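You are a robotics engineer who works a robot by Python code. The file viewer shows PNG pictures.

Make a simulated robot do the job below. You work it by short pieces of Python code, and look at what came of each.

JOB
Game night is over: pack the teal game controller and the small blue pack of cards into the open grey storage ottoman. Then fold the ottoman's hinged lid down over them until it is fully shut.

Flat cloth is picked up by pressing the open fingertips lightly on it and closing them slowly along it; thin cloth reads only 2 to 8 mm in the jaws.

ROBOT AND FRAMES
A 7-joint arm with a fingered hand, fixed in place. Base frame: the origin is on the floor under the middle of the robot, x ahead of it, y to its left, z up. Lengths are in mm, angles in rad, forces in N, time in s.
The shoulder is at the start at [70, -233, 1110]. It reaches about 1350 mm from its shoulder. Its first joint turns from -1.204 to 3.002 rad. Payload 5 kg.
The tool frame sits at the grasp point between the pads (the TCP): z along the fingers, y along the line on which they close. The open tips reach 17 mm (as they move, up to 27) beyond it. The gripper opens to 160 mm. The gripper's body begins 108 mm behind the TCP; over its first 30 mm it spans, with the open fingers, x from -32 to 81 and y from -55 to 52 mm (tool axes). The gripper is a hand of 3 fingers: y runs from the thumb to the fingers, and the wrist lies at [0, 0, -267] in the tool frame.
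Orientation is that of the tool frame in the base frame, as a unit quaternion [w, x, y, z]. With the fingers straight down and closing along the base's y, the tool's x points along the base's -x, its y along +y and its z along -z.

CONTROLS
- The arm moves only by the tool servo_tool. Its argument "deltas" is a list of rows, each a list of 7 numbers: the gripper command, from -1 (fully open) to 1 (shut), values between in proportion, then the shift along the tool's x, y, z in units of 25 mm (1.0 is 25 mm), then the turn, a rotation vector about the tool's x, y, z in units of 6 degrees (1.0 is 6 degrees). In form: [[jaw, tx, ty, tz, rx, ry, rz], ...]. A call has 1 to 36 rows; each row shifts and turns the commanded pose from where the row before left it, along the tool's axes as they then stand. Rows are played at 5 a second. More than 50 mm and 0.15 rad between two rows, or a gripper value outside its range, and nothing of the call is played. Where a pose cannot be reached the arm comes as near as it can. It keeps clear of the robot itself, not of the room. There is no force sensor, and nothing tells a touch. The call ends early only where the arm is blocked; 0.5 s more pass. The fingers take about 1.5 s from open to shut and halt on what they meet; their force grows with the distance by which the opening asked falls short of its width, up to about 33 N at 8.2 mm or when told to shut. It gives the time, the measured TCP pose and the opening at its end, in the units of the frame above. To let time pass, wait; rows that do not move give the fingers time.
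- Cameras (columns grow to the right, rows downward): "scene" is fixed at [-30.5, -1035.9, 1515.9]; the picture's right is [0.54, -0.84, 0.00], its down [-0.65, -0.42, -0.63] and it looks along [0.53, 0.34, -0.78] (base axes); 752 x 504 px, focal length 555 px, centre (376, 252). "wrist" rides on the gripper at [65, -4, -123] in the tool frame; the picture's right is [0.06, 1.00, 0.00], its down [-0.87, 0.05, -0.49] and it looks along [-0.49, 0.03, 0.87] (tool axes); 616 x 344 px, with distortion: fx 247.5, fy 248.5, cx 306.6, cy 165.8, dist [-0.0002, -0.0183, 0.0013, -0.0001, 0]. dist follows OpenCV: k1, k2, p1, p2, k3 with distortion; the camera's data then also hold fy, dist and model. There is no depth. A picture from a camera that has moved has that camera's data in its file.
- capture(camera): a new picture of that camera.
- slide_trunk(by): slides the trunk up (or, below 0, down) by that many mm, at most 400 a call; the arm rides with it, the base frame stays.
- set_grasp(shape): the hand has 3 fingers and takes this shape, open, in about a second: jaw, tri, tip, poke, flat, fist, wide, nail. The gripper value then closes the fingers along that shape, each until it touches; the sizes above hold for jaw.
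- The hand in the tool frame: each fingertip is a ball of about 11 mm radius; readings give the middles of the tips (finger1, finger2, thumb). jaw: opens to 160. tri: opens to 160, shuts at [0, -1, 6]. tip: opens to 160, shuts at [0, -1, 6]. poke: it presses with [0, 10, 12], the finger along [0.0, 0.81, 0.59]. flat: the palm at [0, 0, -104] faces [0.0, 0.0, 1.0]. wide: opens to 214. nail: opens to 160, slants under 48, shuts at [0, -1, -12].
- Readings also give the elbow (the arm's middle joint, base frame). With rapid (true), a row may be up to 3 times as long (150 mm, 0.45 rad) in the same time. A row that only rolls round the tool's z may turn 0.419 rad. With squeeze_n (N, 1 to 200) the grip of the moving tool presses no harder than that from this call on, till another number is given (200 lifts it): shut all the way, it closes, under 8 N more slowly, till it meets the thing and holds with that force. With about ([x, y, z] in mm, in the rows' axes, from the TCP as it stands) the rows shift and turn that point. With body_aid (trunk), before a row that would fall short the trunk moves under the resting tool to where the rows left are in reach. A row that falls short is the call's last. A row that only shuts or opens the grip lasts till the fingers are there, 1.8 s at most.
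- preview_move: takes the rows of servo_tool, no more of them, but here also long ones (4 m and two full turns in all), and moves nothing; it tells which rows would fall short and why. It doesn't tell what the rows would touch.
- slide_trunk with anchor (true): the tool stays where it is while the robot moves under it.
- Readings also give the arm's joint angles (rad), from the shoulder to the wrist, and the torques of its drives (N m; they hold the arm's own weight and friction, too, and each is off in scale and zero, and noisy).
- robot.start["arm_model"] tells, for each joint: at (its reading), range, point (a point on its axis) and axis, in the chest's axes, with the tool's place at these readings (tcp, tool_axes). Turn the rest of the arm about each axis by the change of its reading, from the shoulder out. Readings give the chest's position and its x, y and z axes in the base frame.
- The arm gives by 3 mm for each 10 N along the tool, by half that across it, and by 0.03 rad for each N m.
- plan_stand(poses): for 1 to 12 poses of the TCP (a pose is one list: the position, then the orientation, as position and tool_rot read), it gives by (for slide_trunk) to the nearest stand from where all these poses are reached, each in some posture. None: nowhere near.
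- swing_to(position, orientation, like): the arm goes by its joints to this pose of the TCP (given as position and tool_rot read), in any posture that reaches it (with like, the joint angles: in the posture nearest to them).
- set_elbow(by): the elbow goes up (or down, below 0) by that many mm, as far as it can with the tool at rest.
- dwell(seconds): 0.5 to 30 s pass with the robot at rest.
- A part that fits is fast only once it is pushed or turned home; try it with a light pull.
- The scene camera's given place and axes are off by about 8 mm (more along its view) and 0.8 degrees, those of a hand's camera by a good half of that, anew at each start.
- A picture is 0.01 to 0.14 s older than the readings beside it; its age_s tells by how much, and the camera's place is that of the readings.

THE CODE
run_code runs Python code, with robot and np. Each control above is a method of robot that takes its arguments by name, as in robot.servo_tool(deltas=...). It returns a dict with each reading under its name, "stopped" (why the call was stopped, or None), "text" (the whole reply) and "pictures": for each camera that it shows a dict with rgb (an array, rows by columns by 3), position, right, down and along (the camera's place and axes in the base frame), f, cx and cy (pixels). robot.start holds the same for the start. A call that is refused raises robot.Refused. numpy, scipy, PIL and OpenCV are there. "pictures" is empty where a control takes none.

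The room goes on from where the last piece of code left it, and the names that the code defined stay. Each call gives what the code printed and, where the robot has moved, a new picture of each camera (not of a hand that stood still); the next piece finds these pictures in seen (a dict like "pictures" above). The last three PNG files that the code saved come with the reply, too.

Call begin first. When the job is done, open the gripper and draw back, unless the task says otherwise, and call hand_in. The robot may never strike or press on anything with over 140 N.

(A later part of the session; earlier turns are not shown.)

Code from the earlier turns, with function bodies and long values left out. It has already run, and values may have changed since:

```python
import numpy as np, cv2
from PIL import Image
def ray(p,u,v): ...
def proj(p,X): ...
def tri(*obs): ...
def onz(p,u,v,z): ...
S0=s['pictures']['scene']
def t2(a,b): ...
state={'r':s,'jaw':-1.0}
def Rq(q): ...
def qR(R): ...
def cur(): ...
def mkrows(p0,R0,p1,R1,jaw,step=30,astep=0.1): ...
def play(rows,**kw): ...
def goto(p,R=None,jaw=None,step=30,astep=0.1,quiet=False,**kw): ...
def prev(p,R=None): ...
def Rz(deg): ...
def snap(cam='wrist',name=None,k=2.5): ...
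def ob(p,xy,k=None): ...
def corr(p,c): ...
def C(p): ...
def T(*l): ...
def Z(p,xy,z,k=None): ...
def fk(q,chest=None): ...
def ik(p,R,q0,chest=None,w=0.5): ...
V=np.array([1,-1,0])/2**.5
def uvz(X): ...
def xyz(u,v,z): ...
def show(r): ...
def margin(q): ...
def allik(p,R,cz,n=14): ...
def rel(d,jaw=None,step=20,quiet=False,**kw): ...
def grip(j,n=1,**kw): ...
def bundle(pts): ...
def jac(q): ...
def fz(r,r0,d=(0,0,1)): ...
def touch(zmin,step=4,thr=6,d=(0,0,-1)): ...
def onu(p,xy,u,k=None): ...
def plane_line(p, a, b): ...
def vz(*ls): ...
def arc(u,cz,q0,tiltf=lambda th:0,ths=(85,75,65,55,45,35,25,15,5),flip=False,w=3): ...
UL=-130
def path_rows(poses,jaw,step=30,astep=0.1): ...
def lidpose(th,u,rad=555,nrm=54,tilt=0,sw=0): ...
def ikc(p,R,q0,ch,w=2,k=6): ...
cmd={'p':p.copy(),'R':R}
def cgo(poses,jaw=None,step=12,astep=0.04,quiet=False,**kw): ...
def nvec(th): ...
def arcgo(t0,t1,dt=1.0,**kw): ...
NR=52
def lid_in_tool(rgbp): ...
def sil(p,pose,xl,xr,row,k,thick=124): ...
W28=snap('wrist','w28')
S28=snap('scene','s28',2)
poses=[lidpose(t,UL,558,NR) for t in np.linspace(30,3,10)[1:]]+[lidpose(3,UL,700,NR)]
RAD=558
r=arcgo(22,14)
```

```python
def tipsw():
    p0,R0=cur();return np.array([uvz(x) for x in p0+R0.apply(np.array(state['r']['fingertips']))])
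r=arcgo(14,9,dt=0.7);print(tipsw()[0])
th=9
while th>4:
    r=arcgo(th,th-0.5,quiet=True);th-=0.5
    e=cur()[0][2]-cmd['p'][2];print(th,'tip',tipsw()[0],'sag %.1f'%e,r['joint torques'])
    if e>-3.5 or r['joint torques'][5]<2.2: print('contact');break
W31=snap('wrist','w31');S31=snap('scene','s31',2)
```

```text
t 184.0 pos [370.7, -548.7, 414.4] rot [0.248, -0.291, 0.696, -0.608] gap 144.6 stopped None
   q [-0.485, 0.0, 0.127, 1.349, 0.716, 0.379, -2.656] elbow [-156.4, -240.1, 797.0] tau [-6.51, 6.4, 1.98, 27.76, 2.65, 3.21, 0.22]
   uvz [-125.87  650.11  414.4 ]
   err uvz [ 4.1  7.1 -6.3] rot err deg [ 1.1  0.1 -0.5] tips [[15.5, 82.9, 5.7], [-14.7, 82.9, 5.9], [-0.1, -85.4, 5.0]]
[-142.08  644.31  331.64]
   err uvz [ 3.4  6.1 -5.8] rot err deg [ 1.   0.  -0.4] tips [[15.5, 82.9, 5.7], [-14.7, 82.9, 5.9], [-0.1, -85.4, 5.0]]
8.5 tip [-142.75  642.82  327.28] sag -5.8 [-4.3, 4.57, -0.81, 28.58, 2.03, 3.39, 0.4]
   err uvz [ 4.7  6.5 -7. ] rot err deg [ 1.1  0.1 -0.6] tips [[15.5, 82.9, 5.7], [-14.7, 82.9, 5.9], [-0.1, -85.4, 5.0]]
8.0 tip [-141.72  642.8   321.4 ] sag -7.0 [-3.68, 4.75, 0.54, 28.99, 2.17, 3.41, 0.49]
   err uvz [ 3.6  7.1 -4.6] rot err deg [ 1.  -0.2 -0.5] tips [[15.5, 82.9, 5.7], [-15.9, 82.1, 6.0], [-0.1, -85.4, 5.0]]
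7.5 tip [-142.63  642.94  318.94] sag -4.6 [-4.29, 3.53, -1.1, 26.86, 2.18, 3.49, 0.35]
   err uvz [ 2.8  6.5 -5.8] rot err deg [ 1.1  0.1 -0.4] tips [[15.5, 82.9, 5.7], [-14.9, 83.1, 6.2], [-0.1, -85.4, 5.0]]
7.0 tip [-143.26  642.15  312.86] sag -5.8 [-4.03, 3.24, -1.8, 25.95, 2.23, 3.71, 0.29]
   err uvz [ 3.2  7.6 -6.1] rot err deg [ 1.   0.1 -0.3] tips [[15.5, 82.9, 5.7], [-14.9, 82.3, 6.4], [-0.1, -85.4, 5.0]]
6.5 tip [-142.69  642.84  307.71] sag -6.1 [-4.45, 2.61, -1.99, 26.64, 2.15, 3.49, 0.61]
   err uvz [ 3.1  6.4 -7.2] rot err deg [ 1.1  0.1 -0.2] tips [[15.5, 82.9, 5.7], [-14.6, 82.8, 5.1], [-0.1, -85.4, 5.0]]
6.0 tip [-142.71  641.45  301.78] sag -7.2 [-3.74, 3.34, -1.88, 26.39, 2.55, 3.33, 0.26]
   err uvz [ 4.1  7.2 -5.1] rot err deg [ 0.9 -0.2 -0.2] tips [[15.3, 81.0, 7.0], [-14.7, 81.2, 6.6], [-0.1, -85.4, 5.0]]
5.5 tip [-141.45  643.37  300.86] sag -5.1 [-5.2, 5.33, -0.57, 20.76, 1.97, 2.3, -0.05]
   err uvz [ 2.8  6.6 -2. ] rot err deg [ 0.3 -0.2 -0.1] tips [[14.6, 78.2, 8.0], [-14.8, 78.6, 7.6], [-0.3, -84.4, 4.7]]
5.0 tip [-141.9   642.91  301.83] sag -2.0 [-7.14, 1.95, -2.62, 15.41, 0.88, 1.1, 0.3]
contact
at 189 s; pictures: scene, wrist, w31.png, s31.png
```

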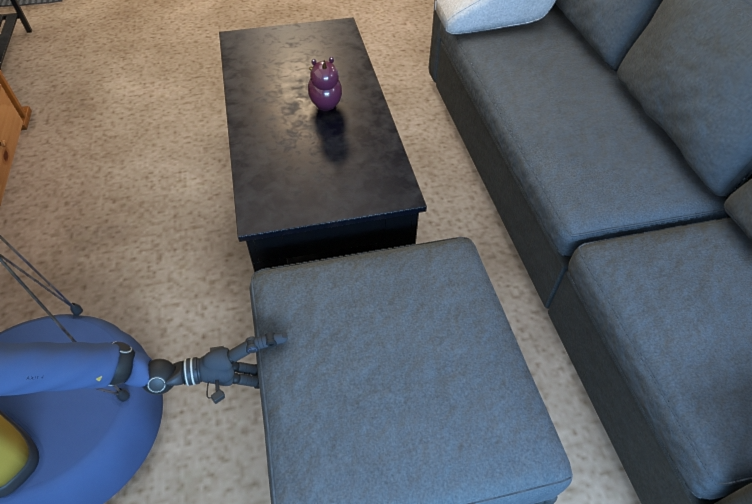

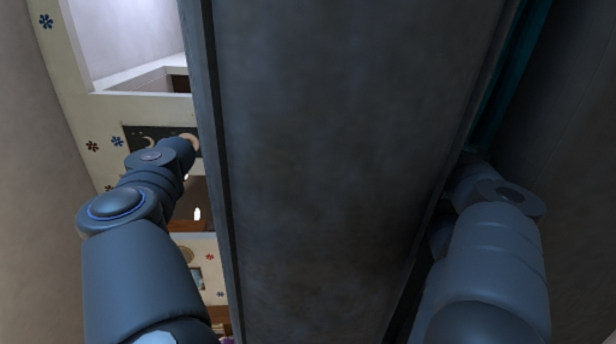

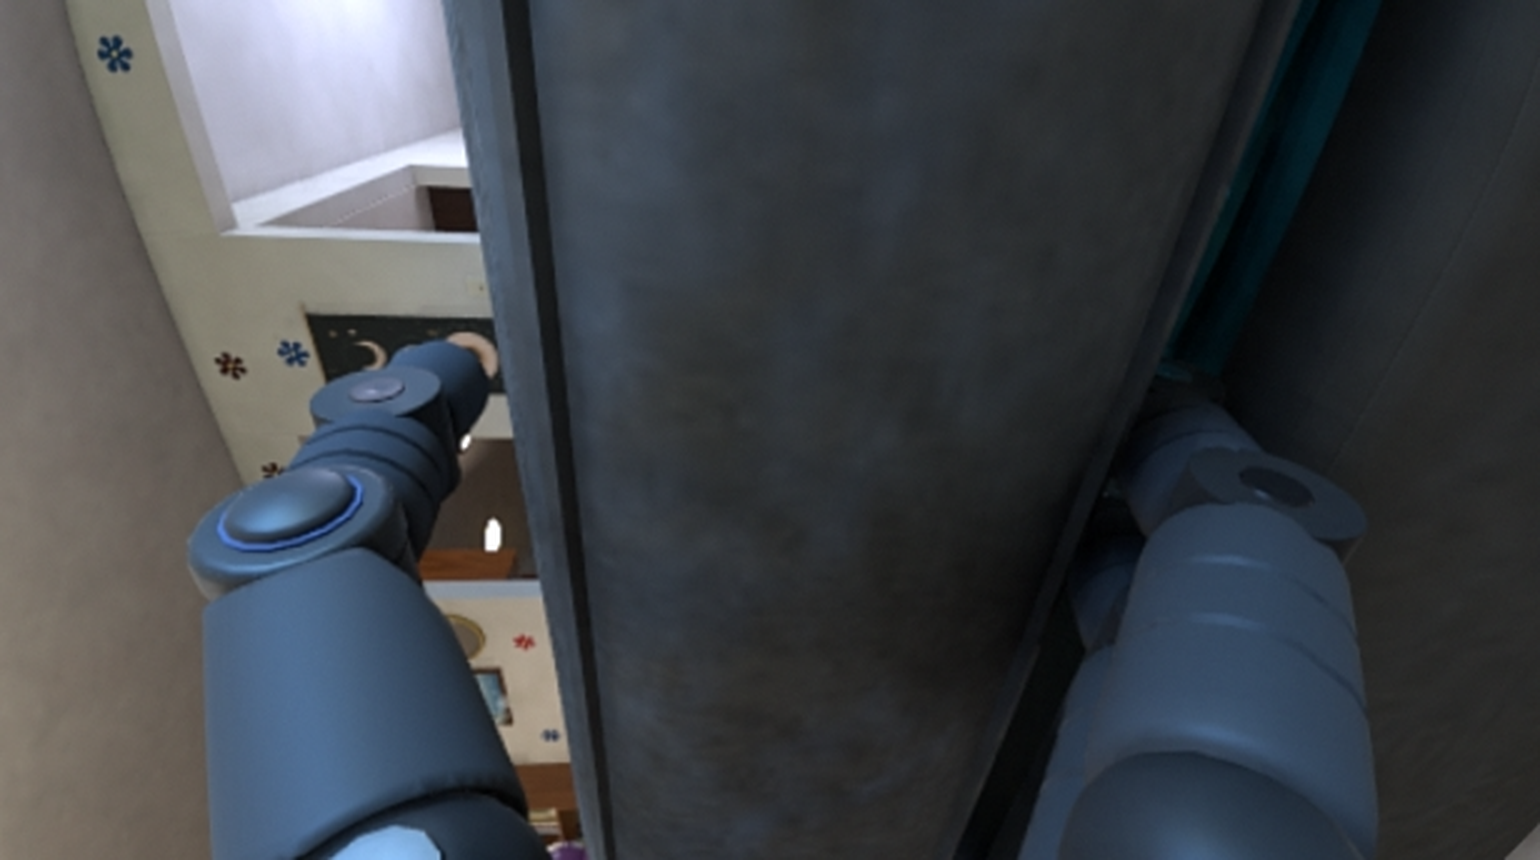

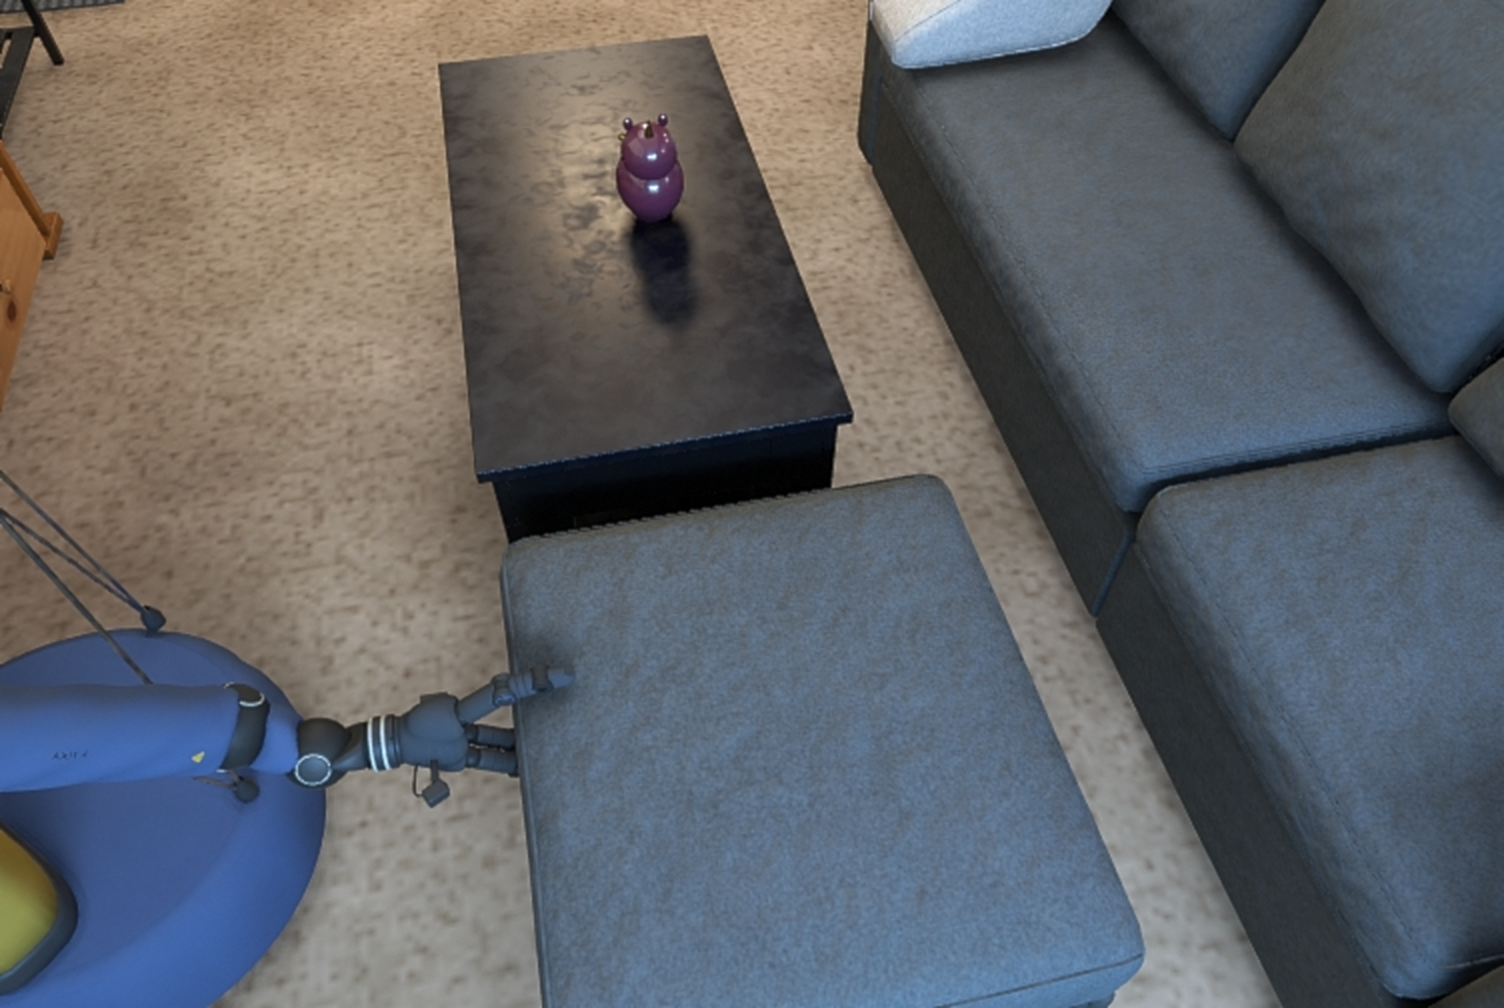

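```python
def cstep(dv,dz,step=2.5):
    r=cgo([(cmd['p']+V*dv+np.array([0,0,dz]),cmd['R'])],step=step,quiet=True)
    print('  tip',tipsw()[0],'tau',r['joint torques']);return r
r=cstep(0,6)
ims=[]
for i in range(4):
    r=cstep(-9,0);ims.append(snap('wrist')['rgb'])
Image.fromarray(np.vstack([np.hstack(ims[:2]),np.hstack(ims[2:])])).save('seq.png')
W32=snap('wrist','w32')
```

```text
err uvz [ 2.6  8.8 -3.7] rot err deg [ 1.4 -0.3 -0.1] tips [[14.4, 85.5, 6.0], [-15.3, 85.0, 5.9], [0.1, -85.7, 5.2]]
  tip [-141.92  644.11  299.01] tau [-6.12, -1.58, -1.58, 16.62, 1.61, 1.7, 0.39]
   err uvz [ 3.4 11.9 -2.4] rot err deg [ 2.2 -0.2 -0.2] tips [[15.2, 84.2, 5.8], [-15.7, 84.3, 7.0], [0.1, -85.7, 5.2]]
  tip [-142.07  639.35  301.66] tau [-9.42, -6.75, -4.66, 17.73, 1.91, 2.54, 0.31]
   err uvz [ 5.1 12.2 -3.4] rot err deg [ 2.3 -0.2  0.3] tips [[15.4, 83.9, 5.9], [-14.5, 83.0, 6.1], [-0.5, -84.0, 4.8]]
  tip [-139.87  630.85  300.83] tau [-11.59, -3.68, -2.15, 18.08, 2.73, 2.28, 0.14]
   err uvz [ 4.7  9.8 -5.4] rot err deg [ 1.6 -0.2  0.4] tips [[14.3, 81.1, 6.9], [-14.5, 82.8, 6.4], [-0.5, -84.0, 4.8]]
  tip [-138.95  619.55  301.52] tau [-9.44, 2.43, -0.92, 20.23, 2.67, 2.39, 0.02]
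   err uvz [ 4.6 10.2 -5.5] rot err deg [ 1.4 -0.3  0.3] tips [[14.1, 83.3, 6.3], [-14.7, 83.3, 6.0], [-0.5, -84.0, 4.8]]
  tip [-138.99  609.92  299.28] tau [-9.8, 1.64, 0.42, 18.95, 3.28, 2.48, -0.09]
at 195 s; pictures: scene, wrist, seq.png, w32.png
```

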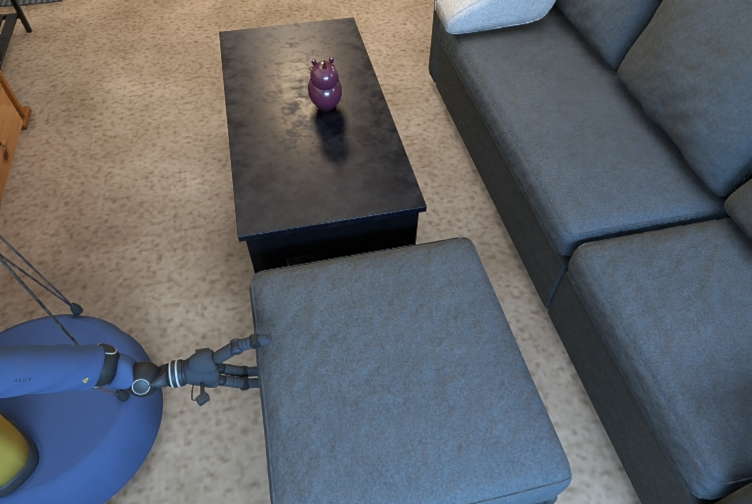

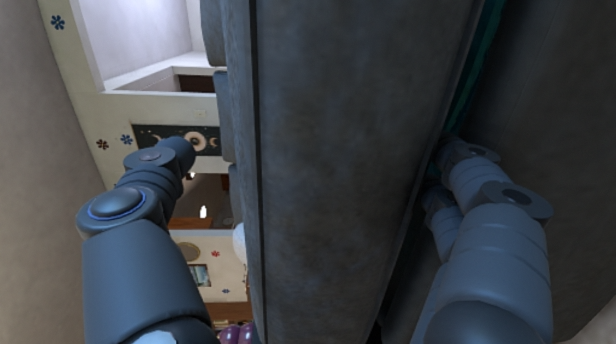

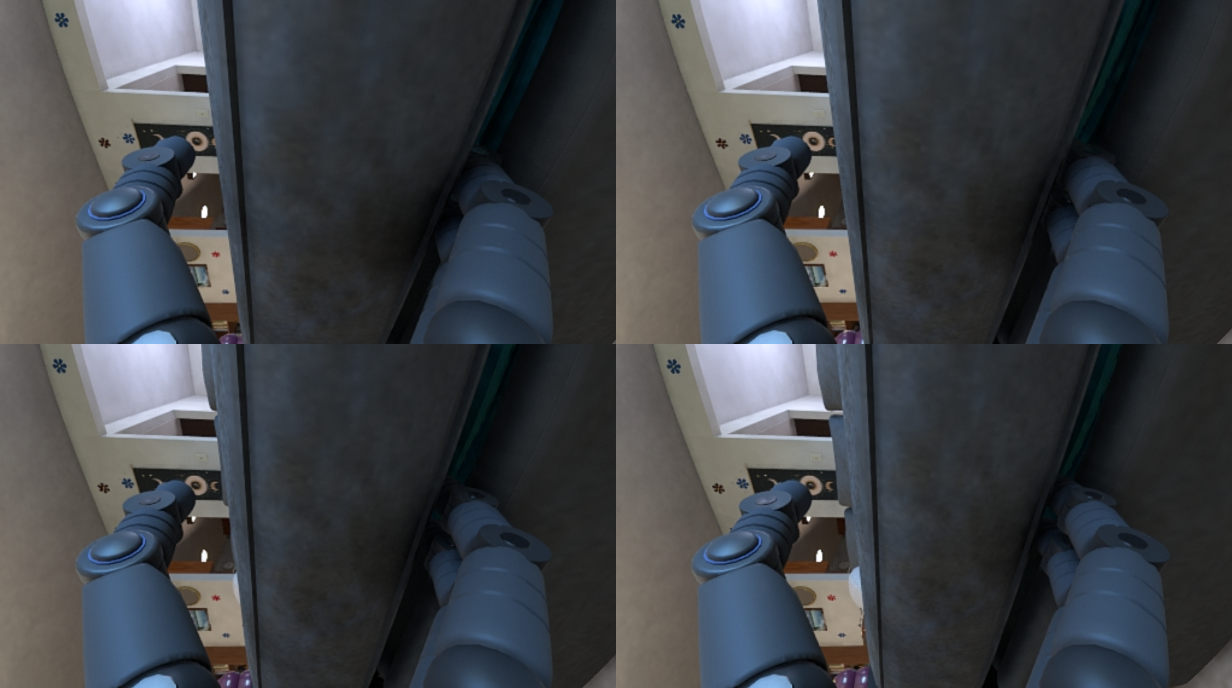

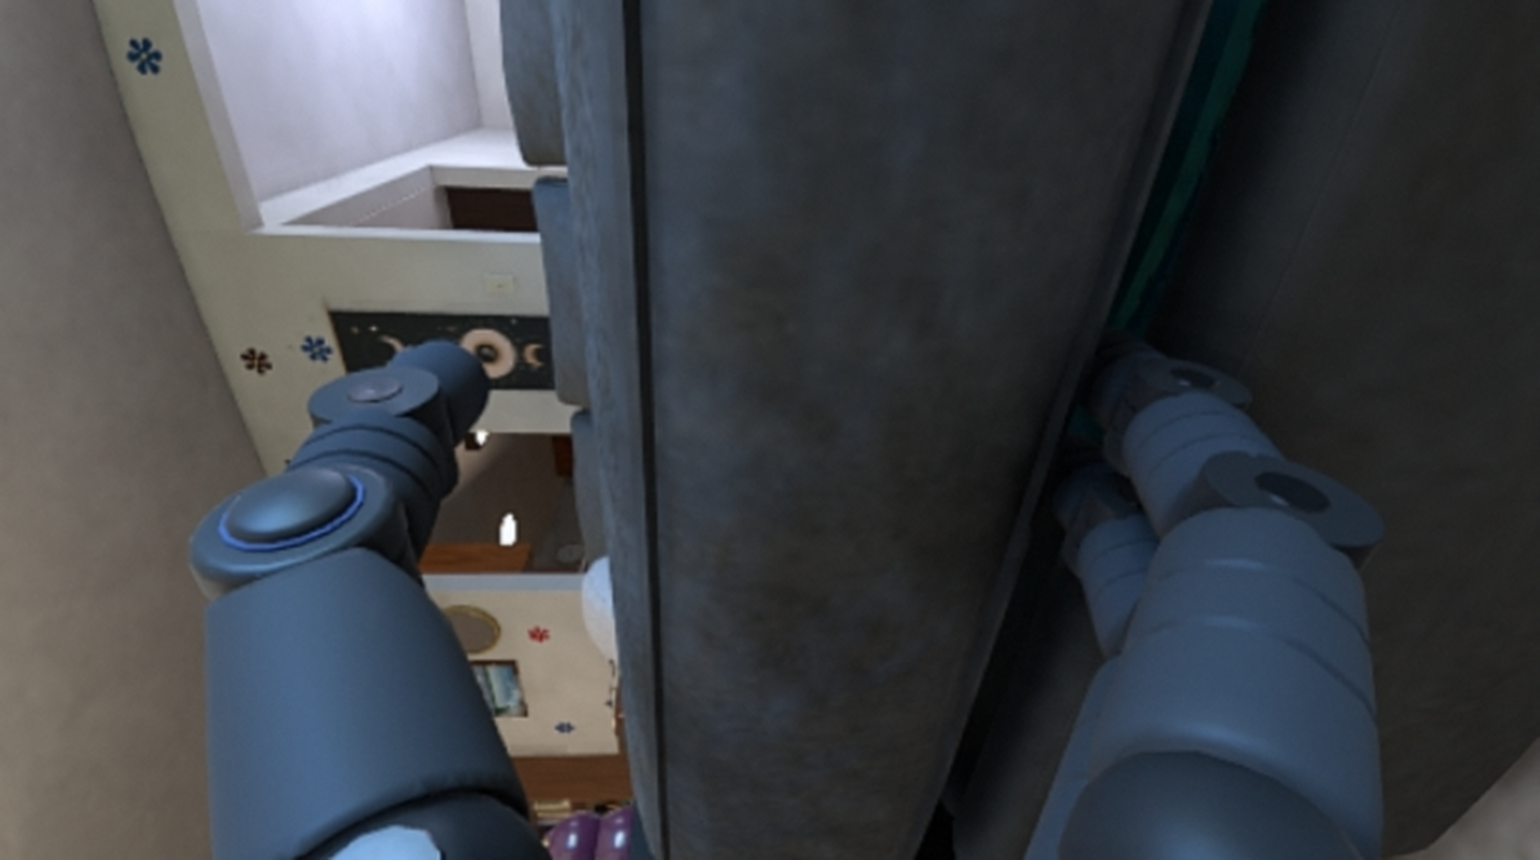

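```python
ims=[]
for dv,dz in ((-6,-1),(-6,-2),(-5,-3),(-5,-4),(-5,-4),(-5,-3)):
    r=cstep(dv,dz,step=1.5);ims.append(snap('wrist')['rgb'])
Image.fromarray(np.vstack([np.hstack(ims[:2]),np.hstack(ims[2:4]),np.hstack(ims[4:])])).save('seq.png')
W33=snap('wrist','w33')
```

```text
err uvz [ 4.3  7.  -4.6] rot err deg [ 0.7 -0.2  0.4] tips [[15.2, 80.3, 7.4], [-15.6, 80.4, 8.0], [-0.5, -84.0, 4.8]]
  tip [-140.26  601.05  302.05] tau [-8.91, 4.9, 0.89, 16.71, 2.43, 1.38, -0.12]
   err uvz [ 2.6  5.8 -5.2] rot err deg [ 0.4 -0.2  0.4] tips [[15.2, 80.3, 7.4], [-15.6, 80.4, 8.0], [-0.5, -84.0, 4.8]]
  tip [-142.04  593.44  299.46] tau [-10.8, 1.86, 0.0, 12.1, 1.33, 0.23, -0.18]
   err uvz [ 3.6  7.8 -1. ] rot err deg [ 1.2 -0.2  0.3] tips [[15.2, 80.3, 7.4], [-15.4, 80.2, 6.1], [-0.5, -84.0, 4.8]]
  tip [-141.23  591.5   300.71] tau [-12.52, -2.28, -2.04, 8.12, 0.46, -0.59, 0.03]
   err uvz [4.4 5.4 0.5] rot err deg [ 0.8 -0.3  0.3] tips [[15.2, 80.3, 7.4], [-14.9, 80.7, 7.1], [-0.5, -84.0, 4.8]]
  tip [-140.31  583.71  298.19] tau [-11.63, -1.73, -2.46, 2.95, -0.72, -2.06, 0.11]
   err uvz [3.7 8.6 3.1] rot err deg [ 1.6 -0.2  0.3] tips [[15.4, 78.5, 7.1], [-15.0, 79.0, 7.1], [-0.5, -84.0, 4.8]]
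  tip [-141.31  582.73  298.65] tau [-15.03, -8.05, -2.94, -7.05, -2.13, -3.83, 0.06]
   err uvz [ 4.3  7.5 -7.1] rot err deg [ 0.5 -0.3  0.5] tips [[15.5, 83.1, 6.0], [-15.3, 82.9, 5.9], [-0.5, -84.0, 4.8]]
  tip [-140.52  573.64  280.86] tau [-7.29, 2.86, 0.67, 13.06, 1.86, 1.0, 0.01]
at 204 s; pictures: scene, wrist, seq.png, w33.png
```

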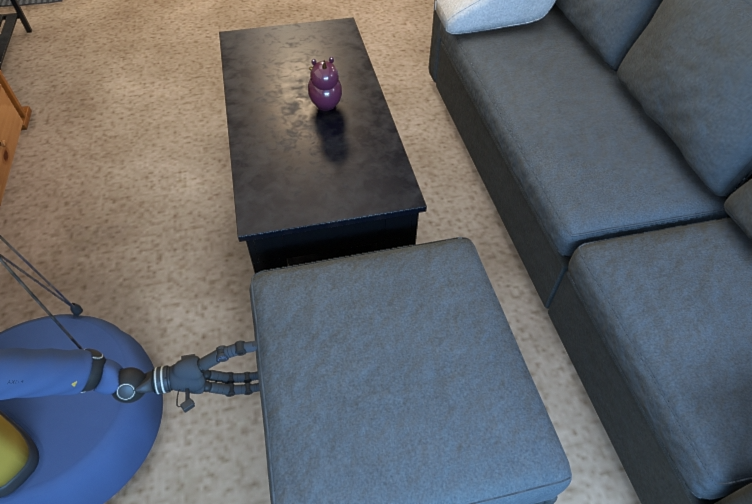

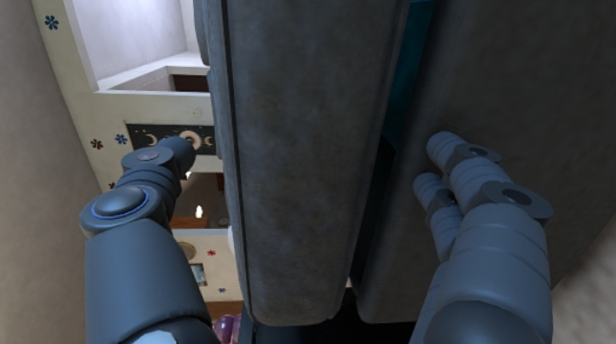

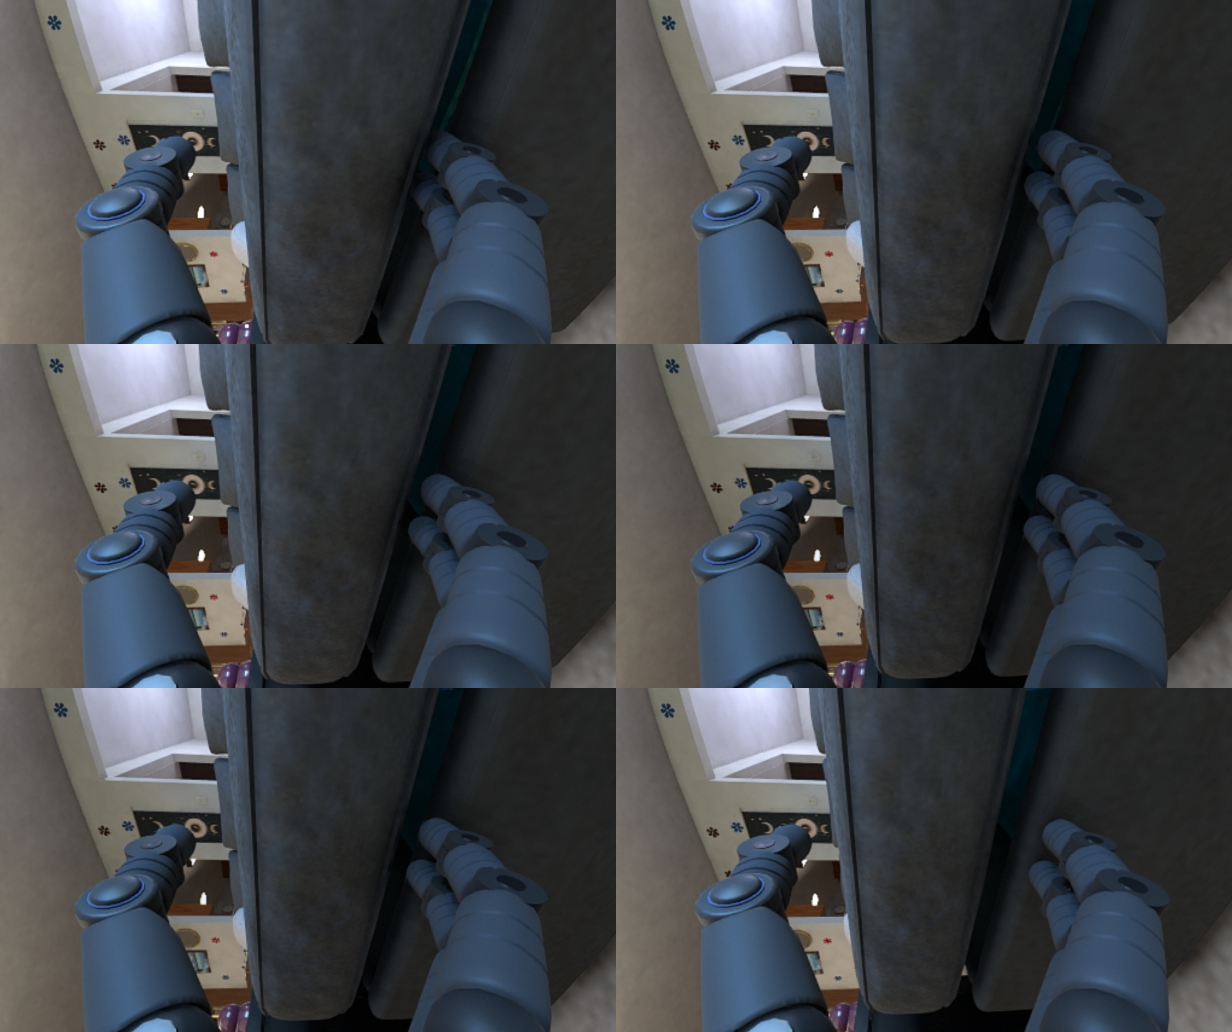

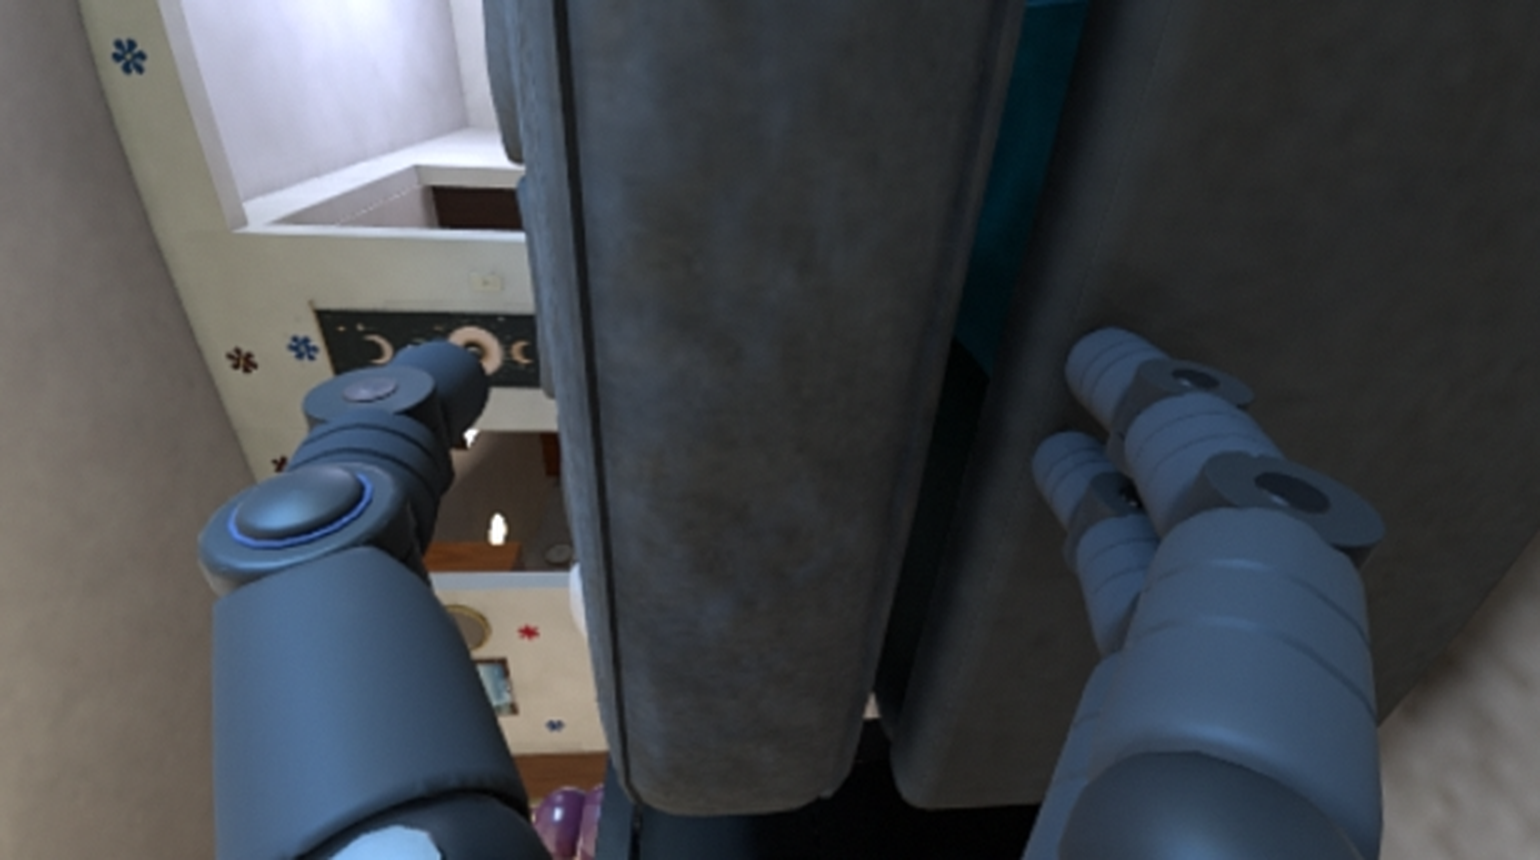

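```python
Sa=snap('scene')
r=cgo([(cmd['p']-V*50+np.array([0,0,10]),cmd['R'])],step=10)
Wa=snap('wrist','wa')
r=robot.dwell(seconds=4);state['r']=r
Wb=snap('wrist');Sb=snap('scene')
def crop(p,x0,y0,x1,y1,k=5): return np.array(Image.fromarray(p['rgb'][y0:y1,x0:x1]).resize(((x1-x0)*k,(y1-y0)*k),Image.BICUBIC))
Image.fromarray(np.hstack([crop(p,235,240,305,330) for p in (S0,S31,Sa,Sb)])).save('cmp.png')
print(np.abs(Wa['rgb'].astype(int)-Wb['rgb']).mean())
Image.fromarray((255*(Wb['rgb']/255.)**0.6).astype(np.uint8)).resize((1540,860),Image.LANCZOS).save('wb.png')
```

```text
t 205.5 pos [280.3, -459.5, 374.4] rot [0.264, -0.28, 0.68, -0.625] gap 145.6 stopped None
   q [-0.489, 0.003, -0.108, 1.122, 1.08, 0.508, -2.377] elbow [-161.2, -228.7, 801.5] tau [-9.62, 1.2, 0.93, 11.93, 2.2, 0.9, -0.06]
   uvz [-126.71  523.12  374.4 ]
   err uvz [ 3.3  6.5 -7. ] rot err deg [ 0.4 -0.3  0.5] tips [[15.5, 83.1, 6.0], [-14.5, 82.5, 7.5], [-0.5, -84.0, 4.8]]
1.7629476870029195
at 210 s; pictures: scene, wrist, wa.png, cmp.png, wb.png
```

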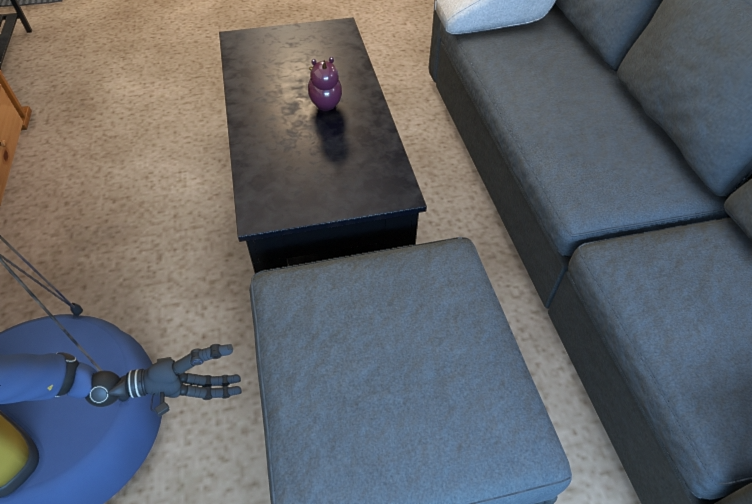

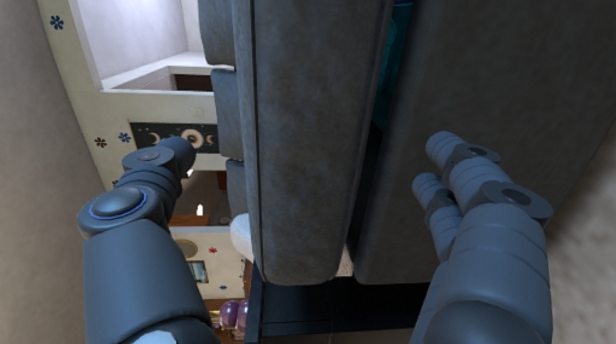

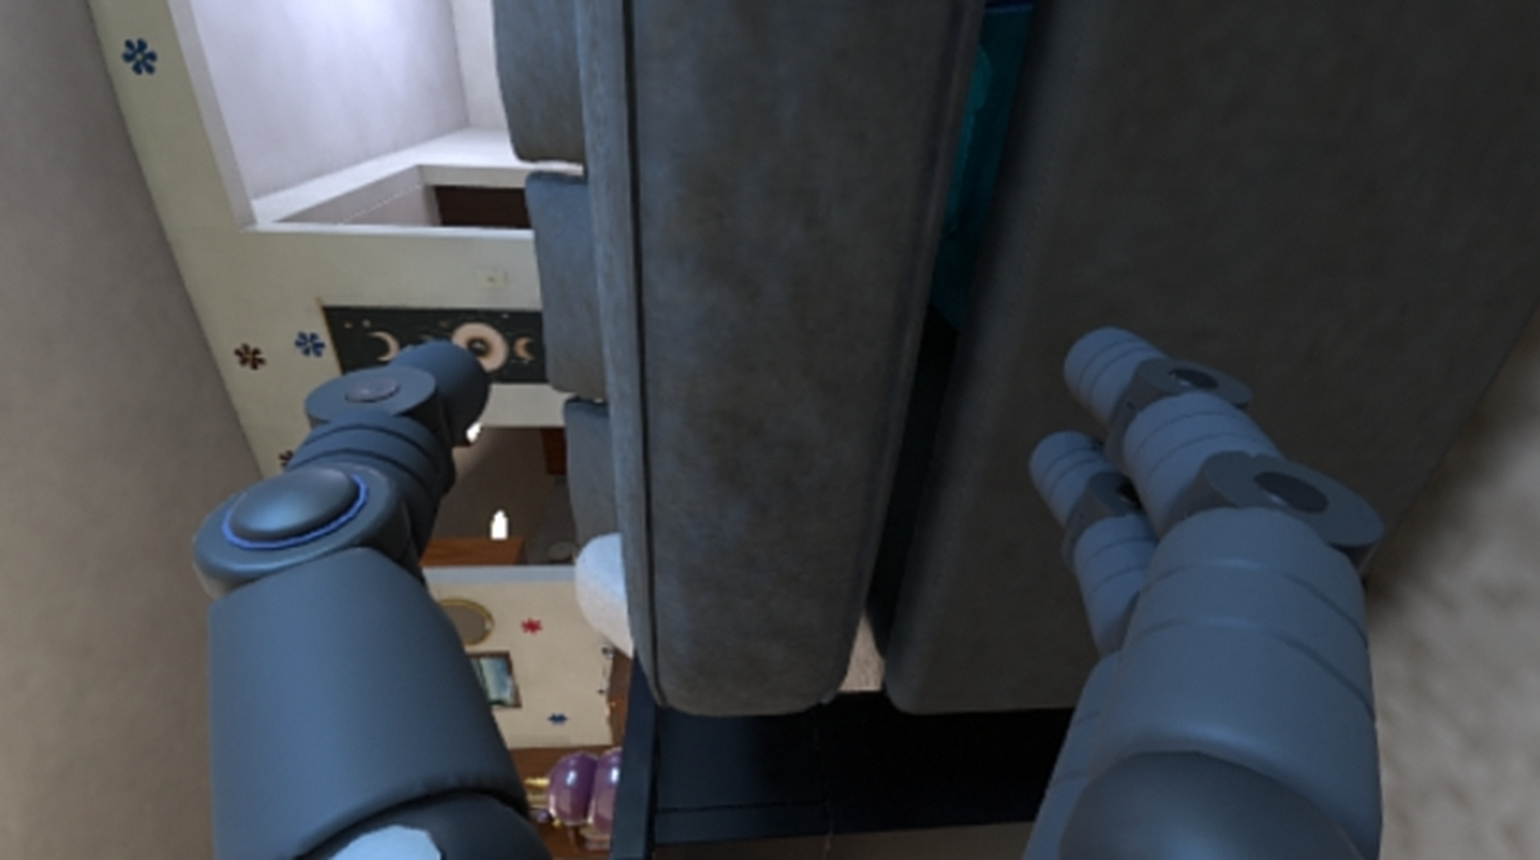

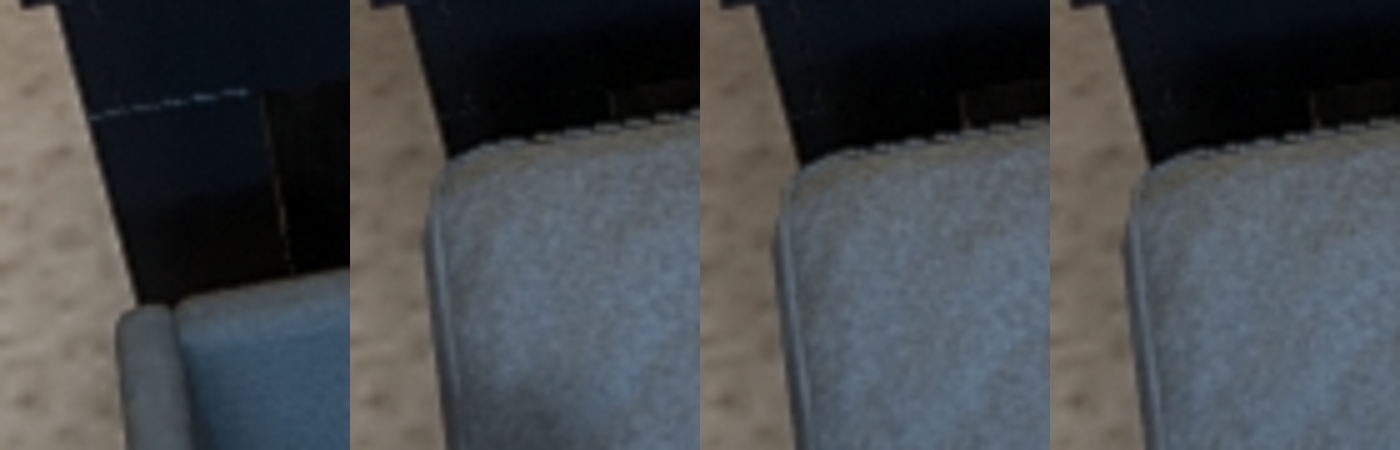

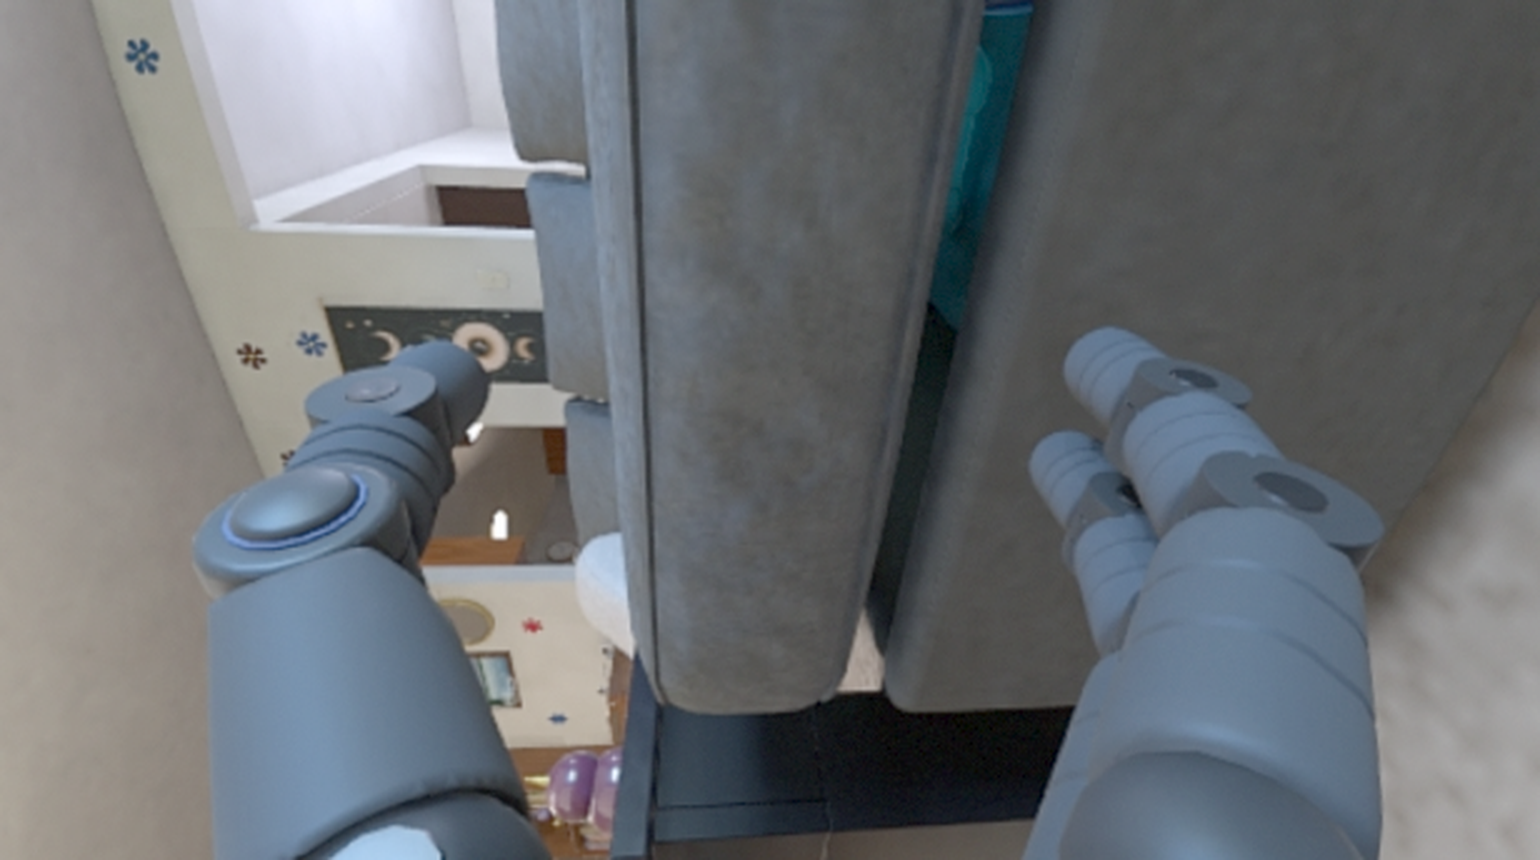

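```python
im=Image.fromarray(Sb['rgb']).resize((1504,1008),Image.LANCZOS);im.save('sb.png')
g=cv2.GaussianBlur(Sb['rgb'].astype(np.float32),(0,0),0.7)
E=[]
for x in range(275,410,10):
    y0=int(270-(x-262)*0.165)
    col=g[y0-8:y0+8,x].sum(1);d=np.diff(col);i=np.argmax(d);w=d[max(i-1,0):i+2];y=y0-8+0.5+(np.arange(max(i-1,0),max(i-1,0)+len(w))*w).sum()/w.sum()
    E.append(onu(Sb,(x,y),90,k=1))
E=np.array(E);print(E[[0,-1]],'tilt',np.degrees(np.arctan(-np.polyfit(E[:,1],E[:,2],1)[0])))
g=cv2.GaussianBlur(S0['rgb'].astype(np.float32),(0,0),0.7)
E=[]
for x in range(280,410,10):
    y0=int(299-(x-275)*0.177)
    col=g[y0-6:y0+6,x].sum(1);d=np.diff(col);i=np.argmax(d);w=d[max(i-1,0):i+2];y=y0-6+0.5+(np.arange(max(i-1,0),max(i-1,0)+len(w))*w).sum()/w.sum()
    E.append(onu(S0,(x,y),95,k=1))
E=np.array(E);print(E[[0,-1]],'rim tilt',np.degrees(np.arctan(-np.polyfit(E[:,1],E[:,2],1)[0])))
print('top seam',*vz((Wb,(628,10),(650,620)),(W32,(631,10),(660,800)),(Sb,(508,600),(548,990))))
print('lid lower sil',*vz((Wb,(982,10),(866,600)),(W33,(1024,10),(872,680)),(W32,(1208,10),(950,770))))
print('rim sil',*vz((Wb,(1036,10),(890,640)),(W33,(1088,10),(897,730)),(W32,(1265,10),(960,790))))
```

```text
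[[ 90.   658.06 431.53]
 [ 90.   986.68 434.15]] tilt -0.3801490468276319
[[ 95.   653.53 296.06]
 [ 95.   980.65 296.9 ]] rim tilt -0.2496246007793887
top seam [598.37 413.66] [0.6, 1.2, 1.3, 0.6, 0.6, 0.6]
lid lower sil [600.25 312.56] [0.6, 0.8, 0.5, 1.2, 0.9, 1.2]
rim sil [625.93 283.95] [0.1, 0.6, 0.7, 0.0, 0.8, 0.6]
at 210 s; pictures: sb.png
```

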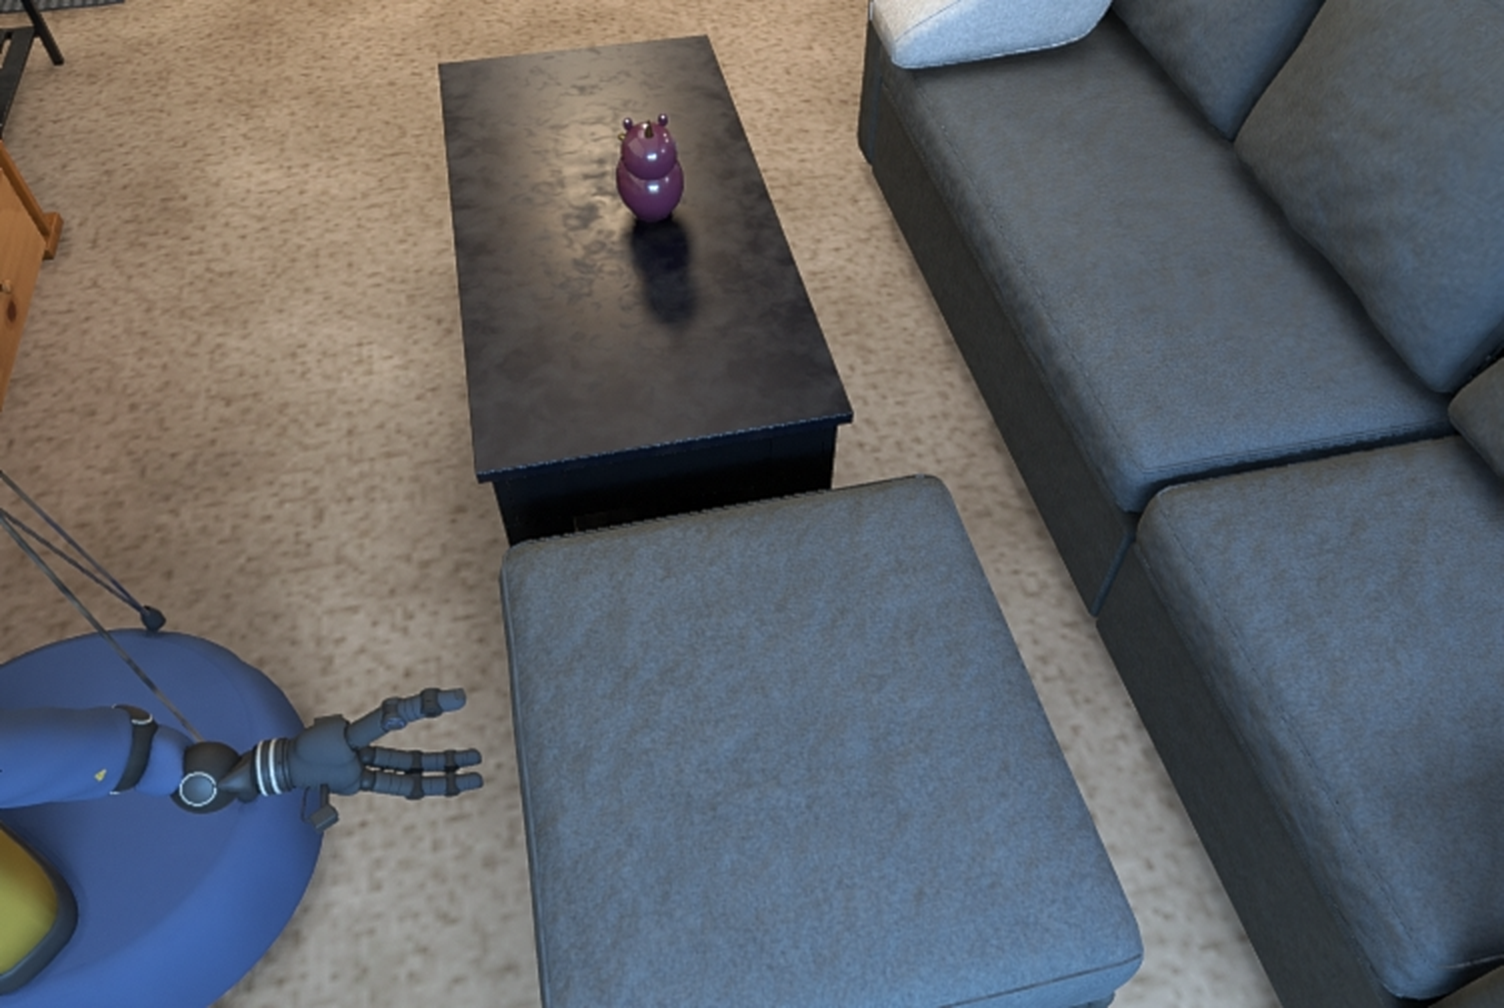

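```python
_,Rh=lidpose(12,UL)
p=xyz(-250,520,272)
print(prev(p,Rh))
p2=xyz(-420,520,272)
print(prev(p2,Rh))
```

```text
every row is in reach
fingertips at the last pose, as now bent (base frame): [[172.0, -548.0, 190.0], [194.0, -528.0, 190.0], [207.0, -561.0, 354.0]]
every row is in reach
fingertips at the last pose, as now bent (base frame): [[51.0, -668.0, 191.0], [73.0, -647.0, 191.0], [86.0, -680.0, 355.0]]
at 210 s; pictures: scene, wrist
```

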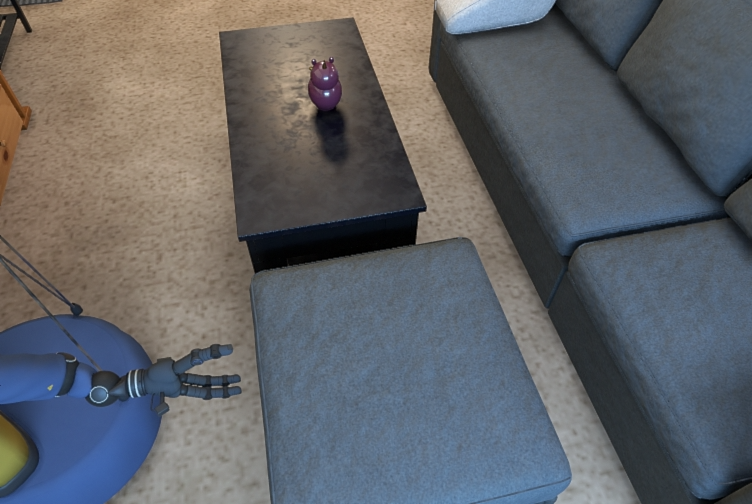

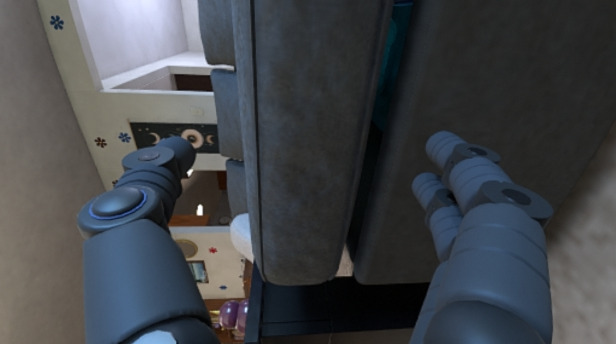

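```python
r=goto(xyz(-380,520,380),Rh,step=20)
r=goto(xyz(-380,520,272),Rh,step=15)
Wc=snap('wrist');print(uvz(C(Wc)['position']))
Image.fromarray((255*(Wc['rgb']/255.)**0.6).astype(np.uint8)).resize((1540,860),Image.LANCZOS).save('wc.png')
```

```text
t 212.6 pos [97.6, -637.7, 382.0] rot [0.239, -0.299, 0.716, -0.584] gap 145.6 stopped None
   q [-0.724, 0.188, -0.01, 1.164, 0.958, 0.426, -2.173] elbow [-268.3, -338.1, 875.6] tau [-21.8, 13.73, 6.44, 8.02, 2.4, 0.61, -0.11]
   uvz [-381.91  519.94  382.  ]
t 214.7 pos [99.9, -633.5, 271.0] rot [0.239, -0.298, 0.72, -0.579] gap 145.6 stopped None
   q [-0.431, 0.113, 0.106, 0.611, 0.958, 0.712, -2.025] elbow [-129.0, -301.9, 790.2] tau [-14.48, 15.67, 3.22, 2.23, 2.44, 0.47, -0.04]
   uvz [-377.31  518.59  271.  ]
[-455.35  391.29  305.72]
at 215 s; pictures: scene, wrist, wc.png
```

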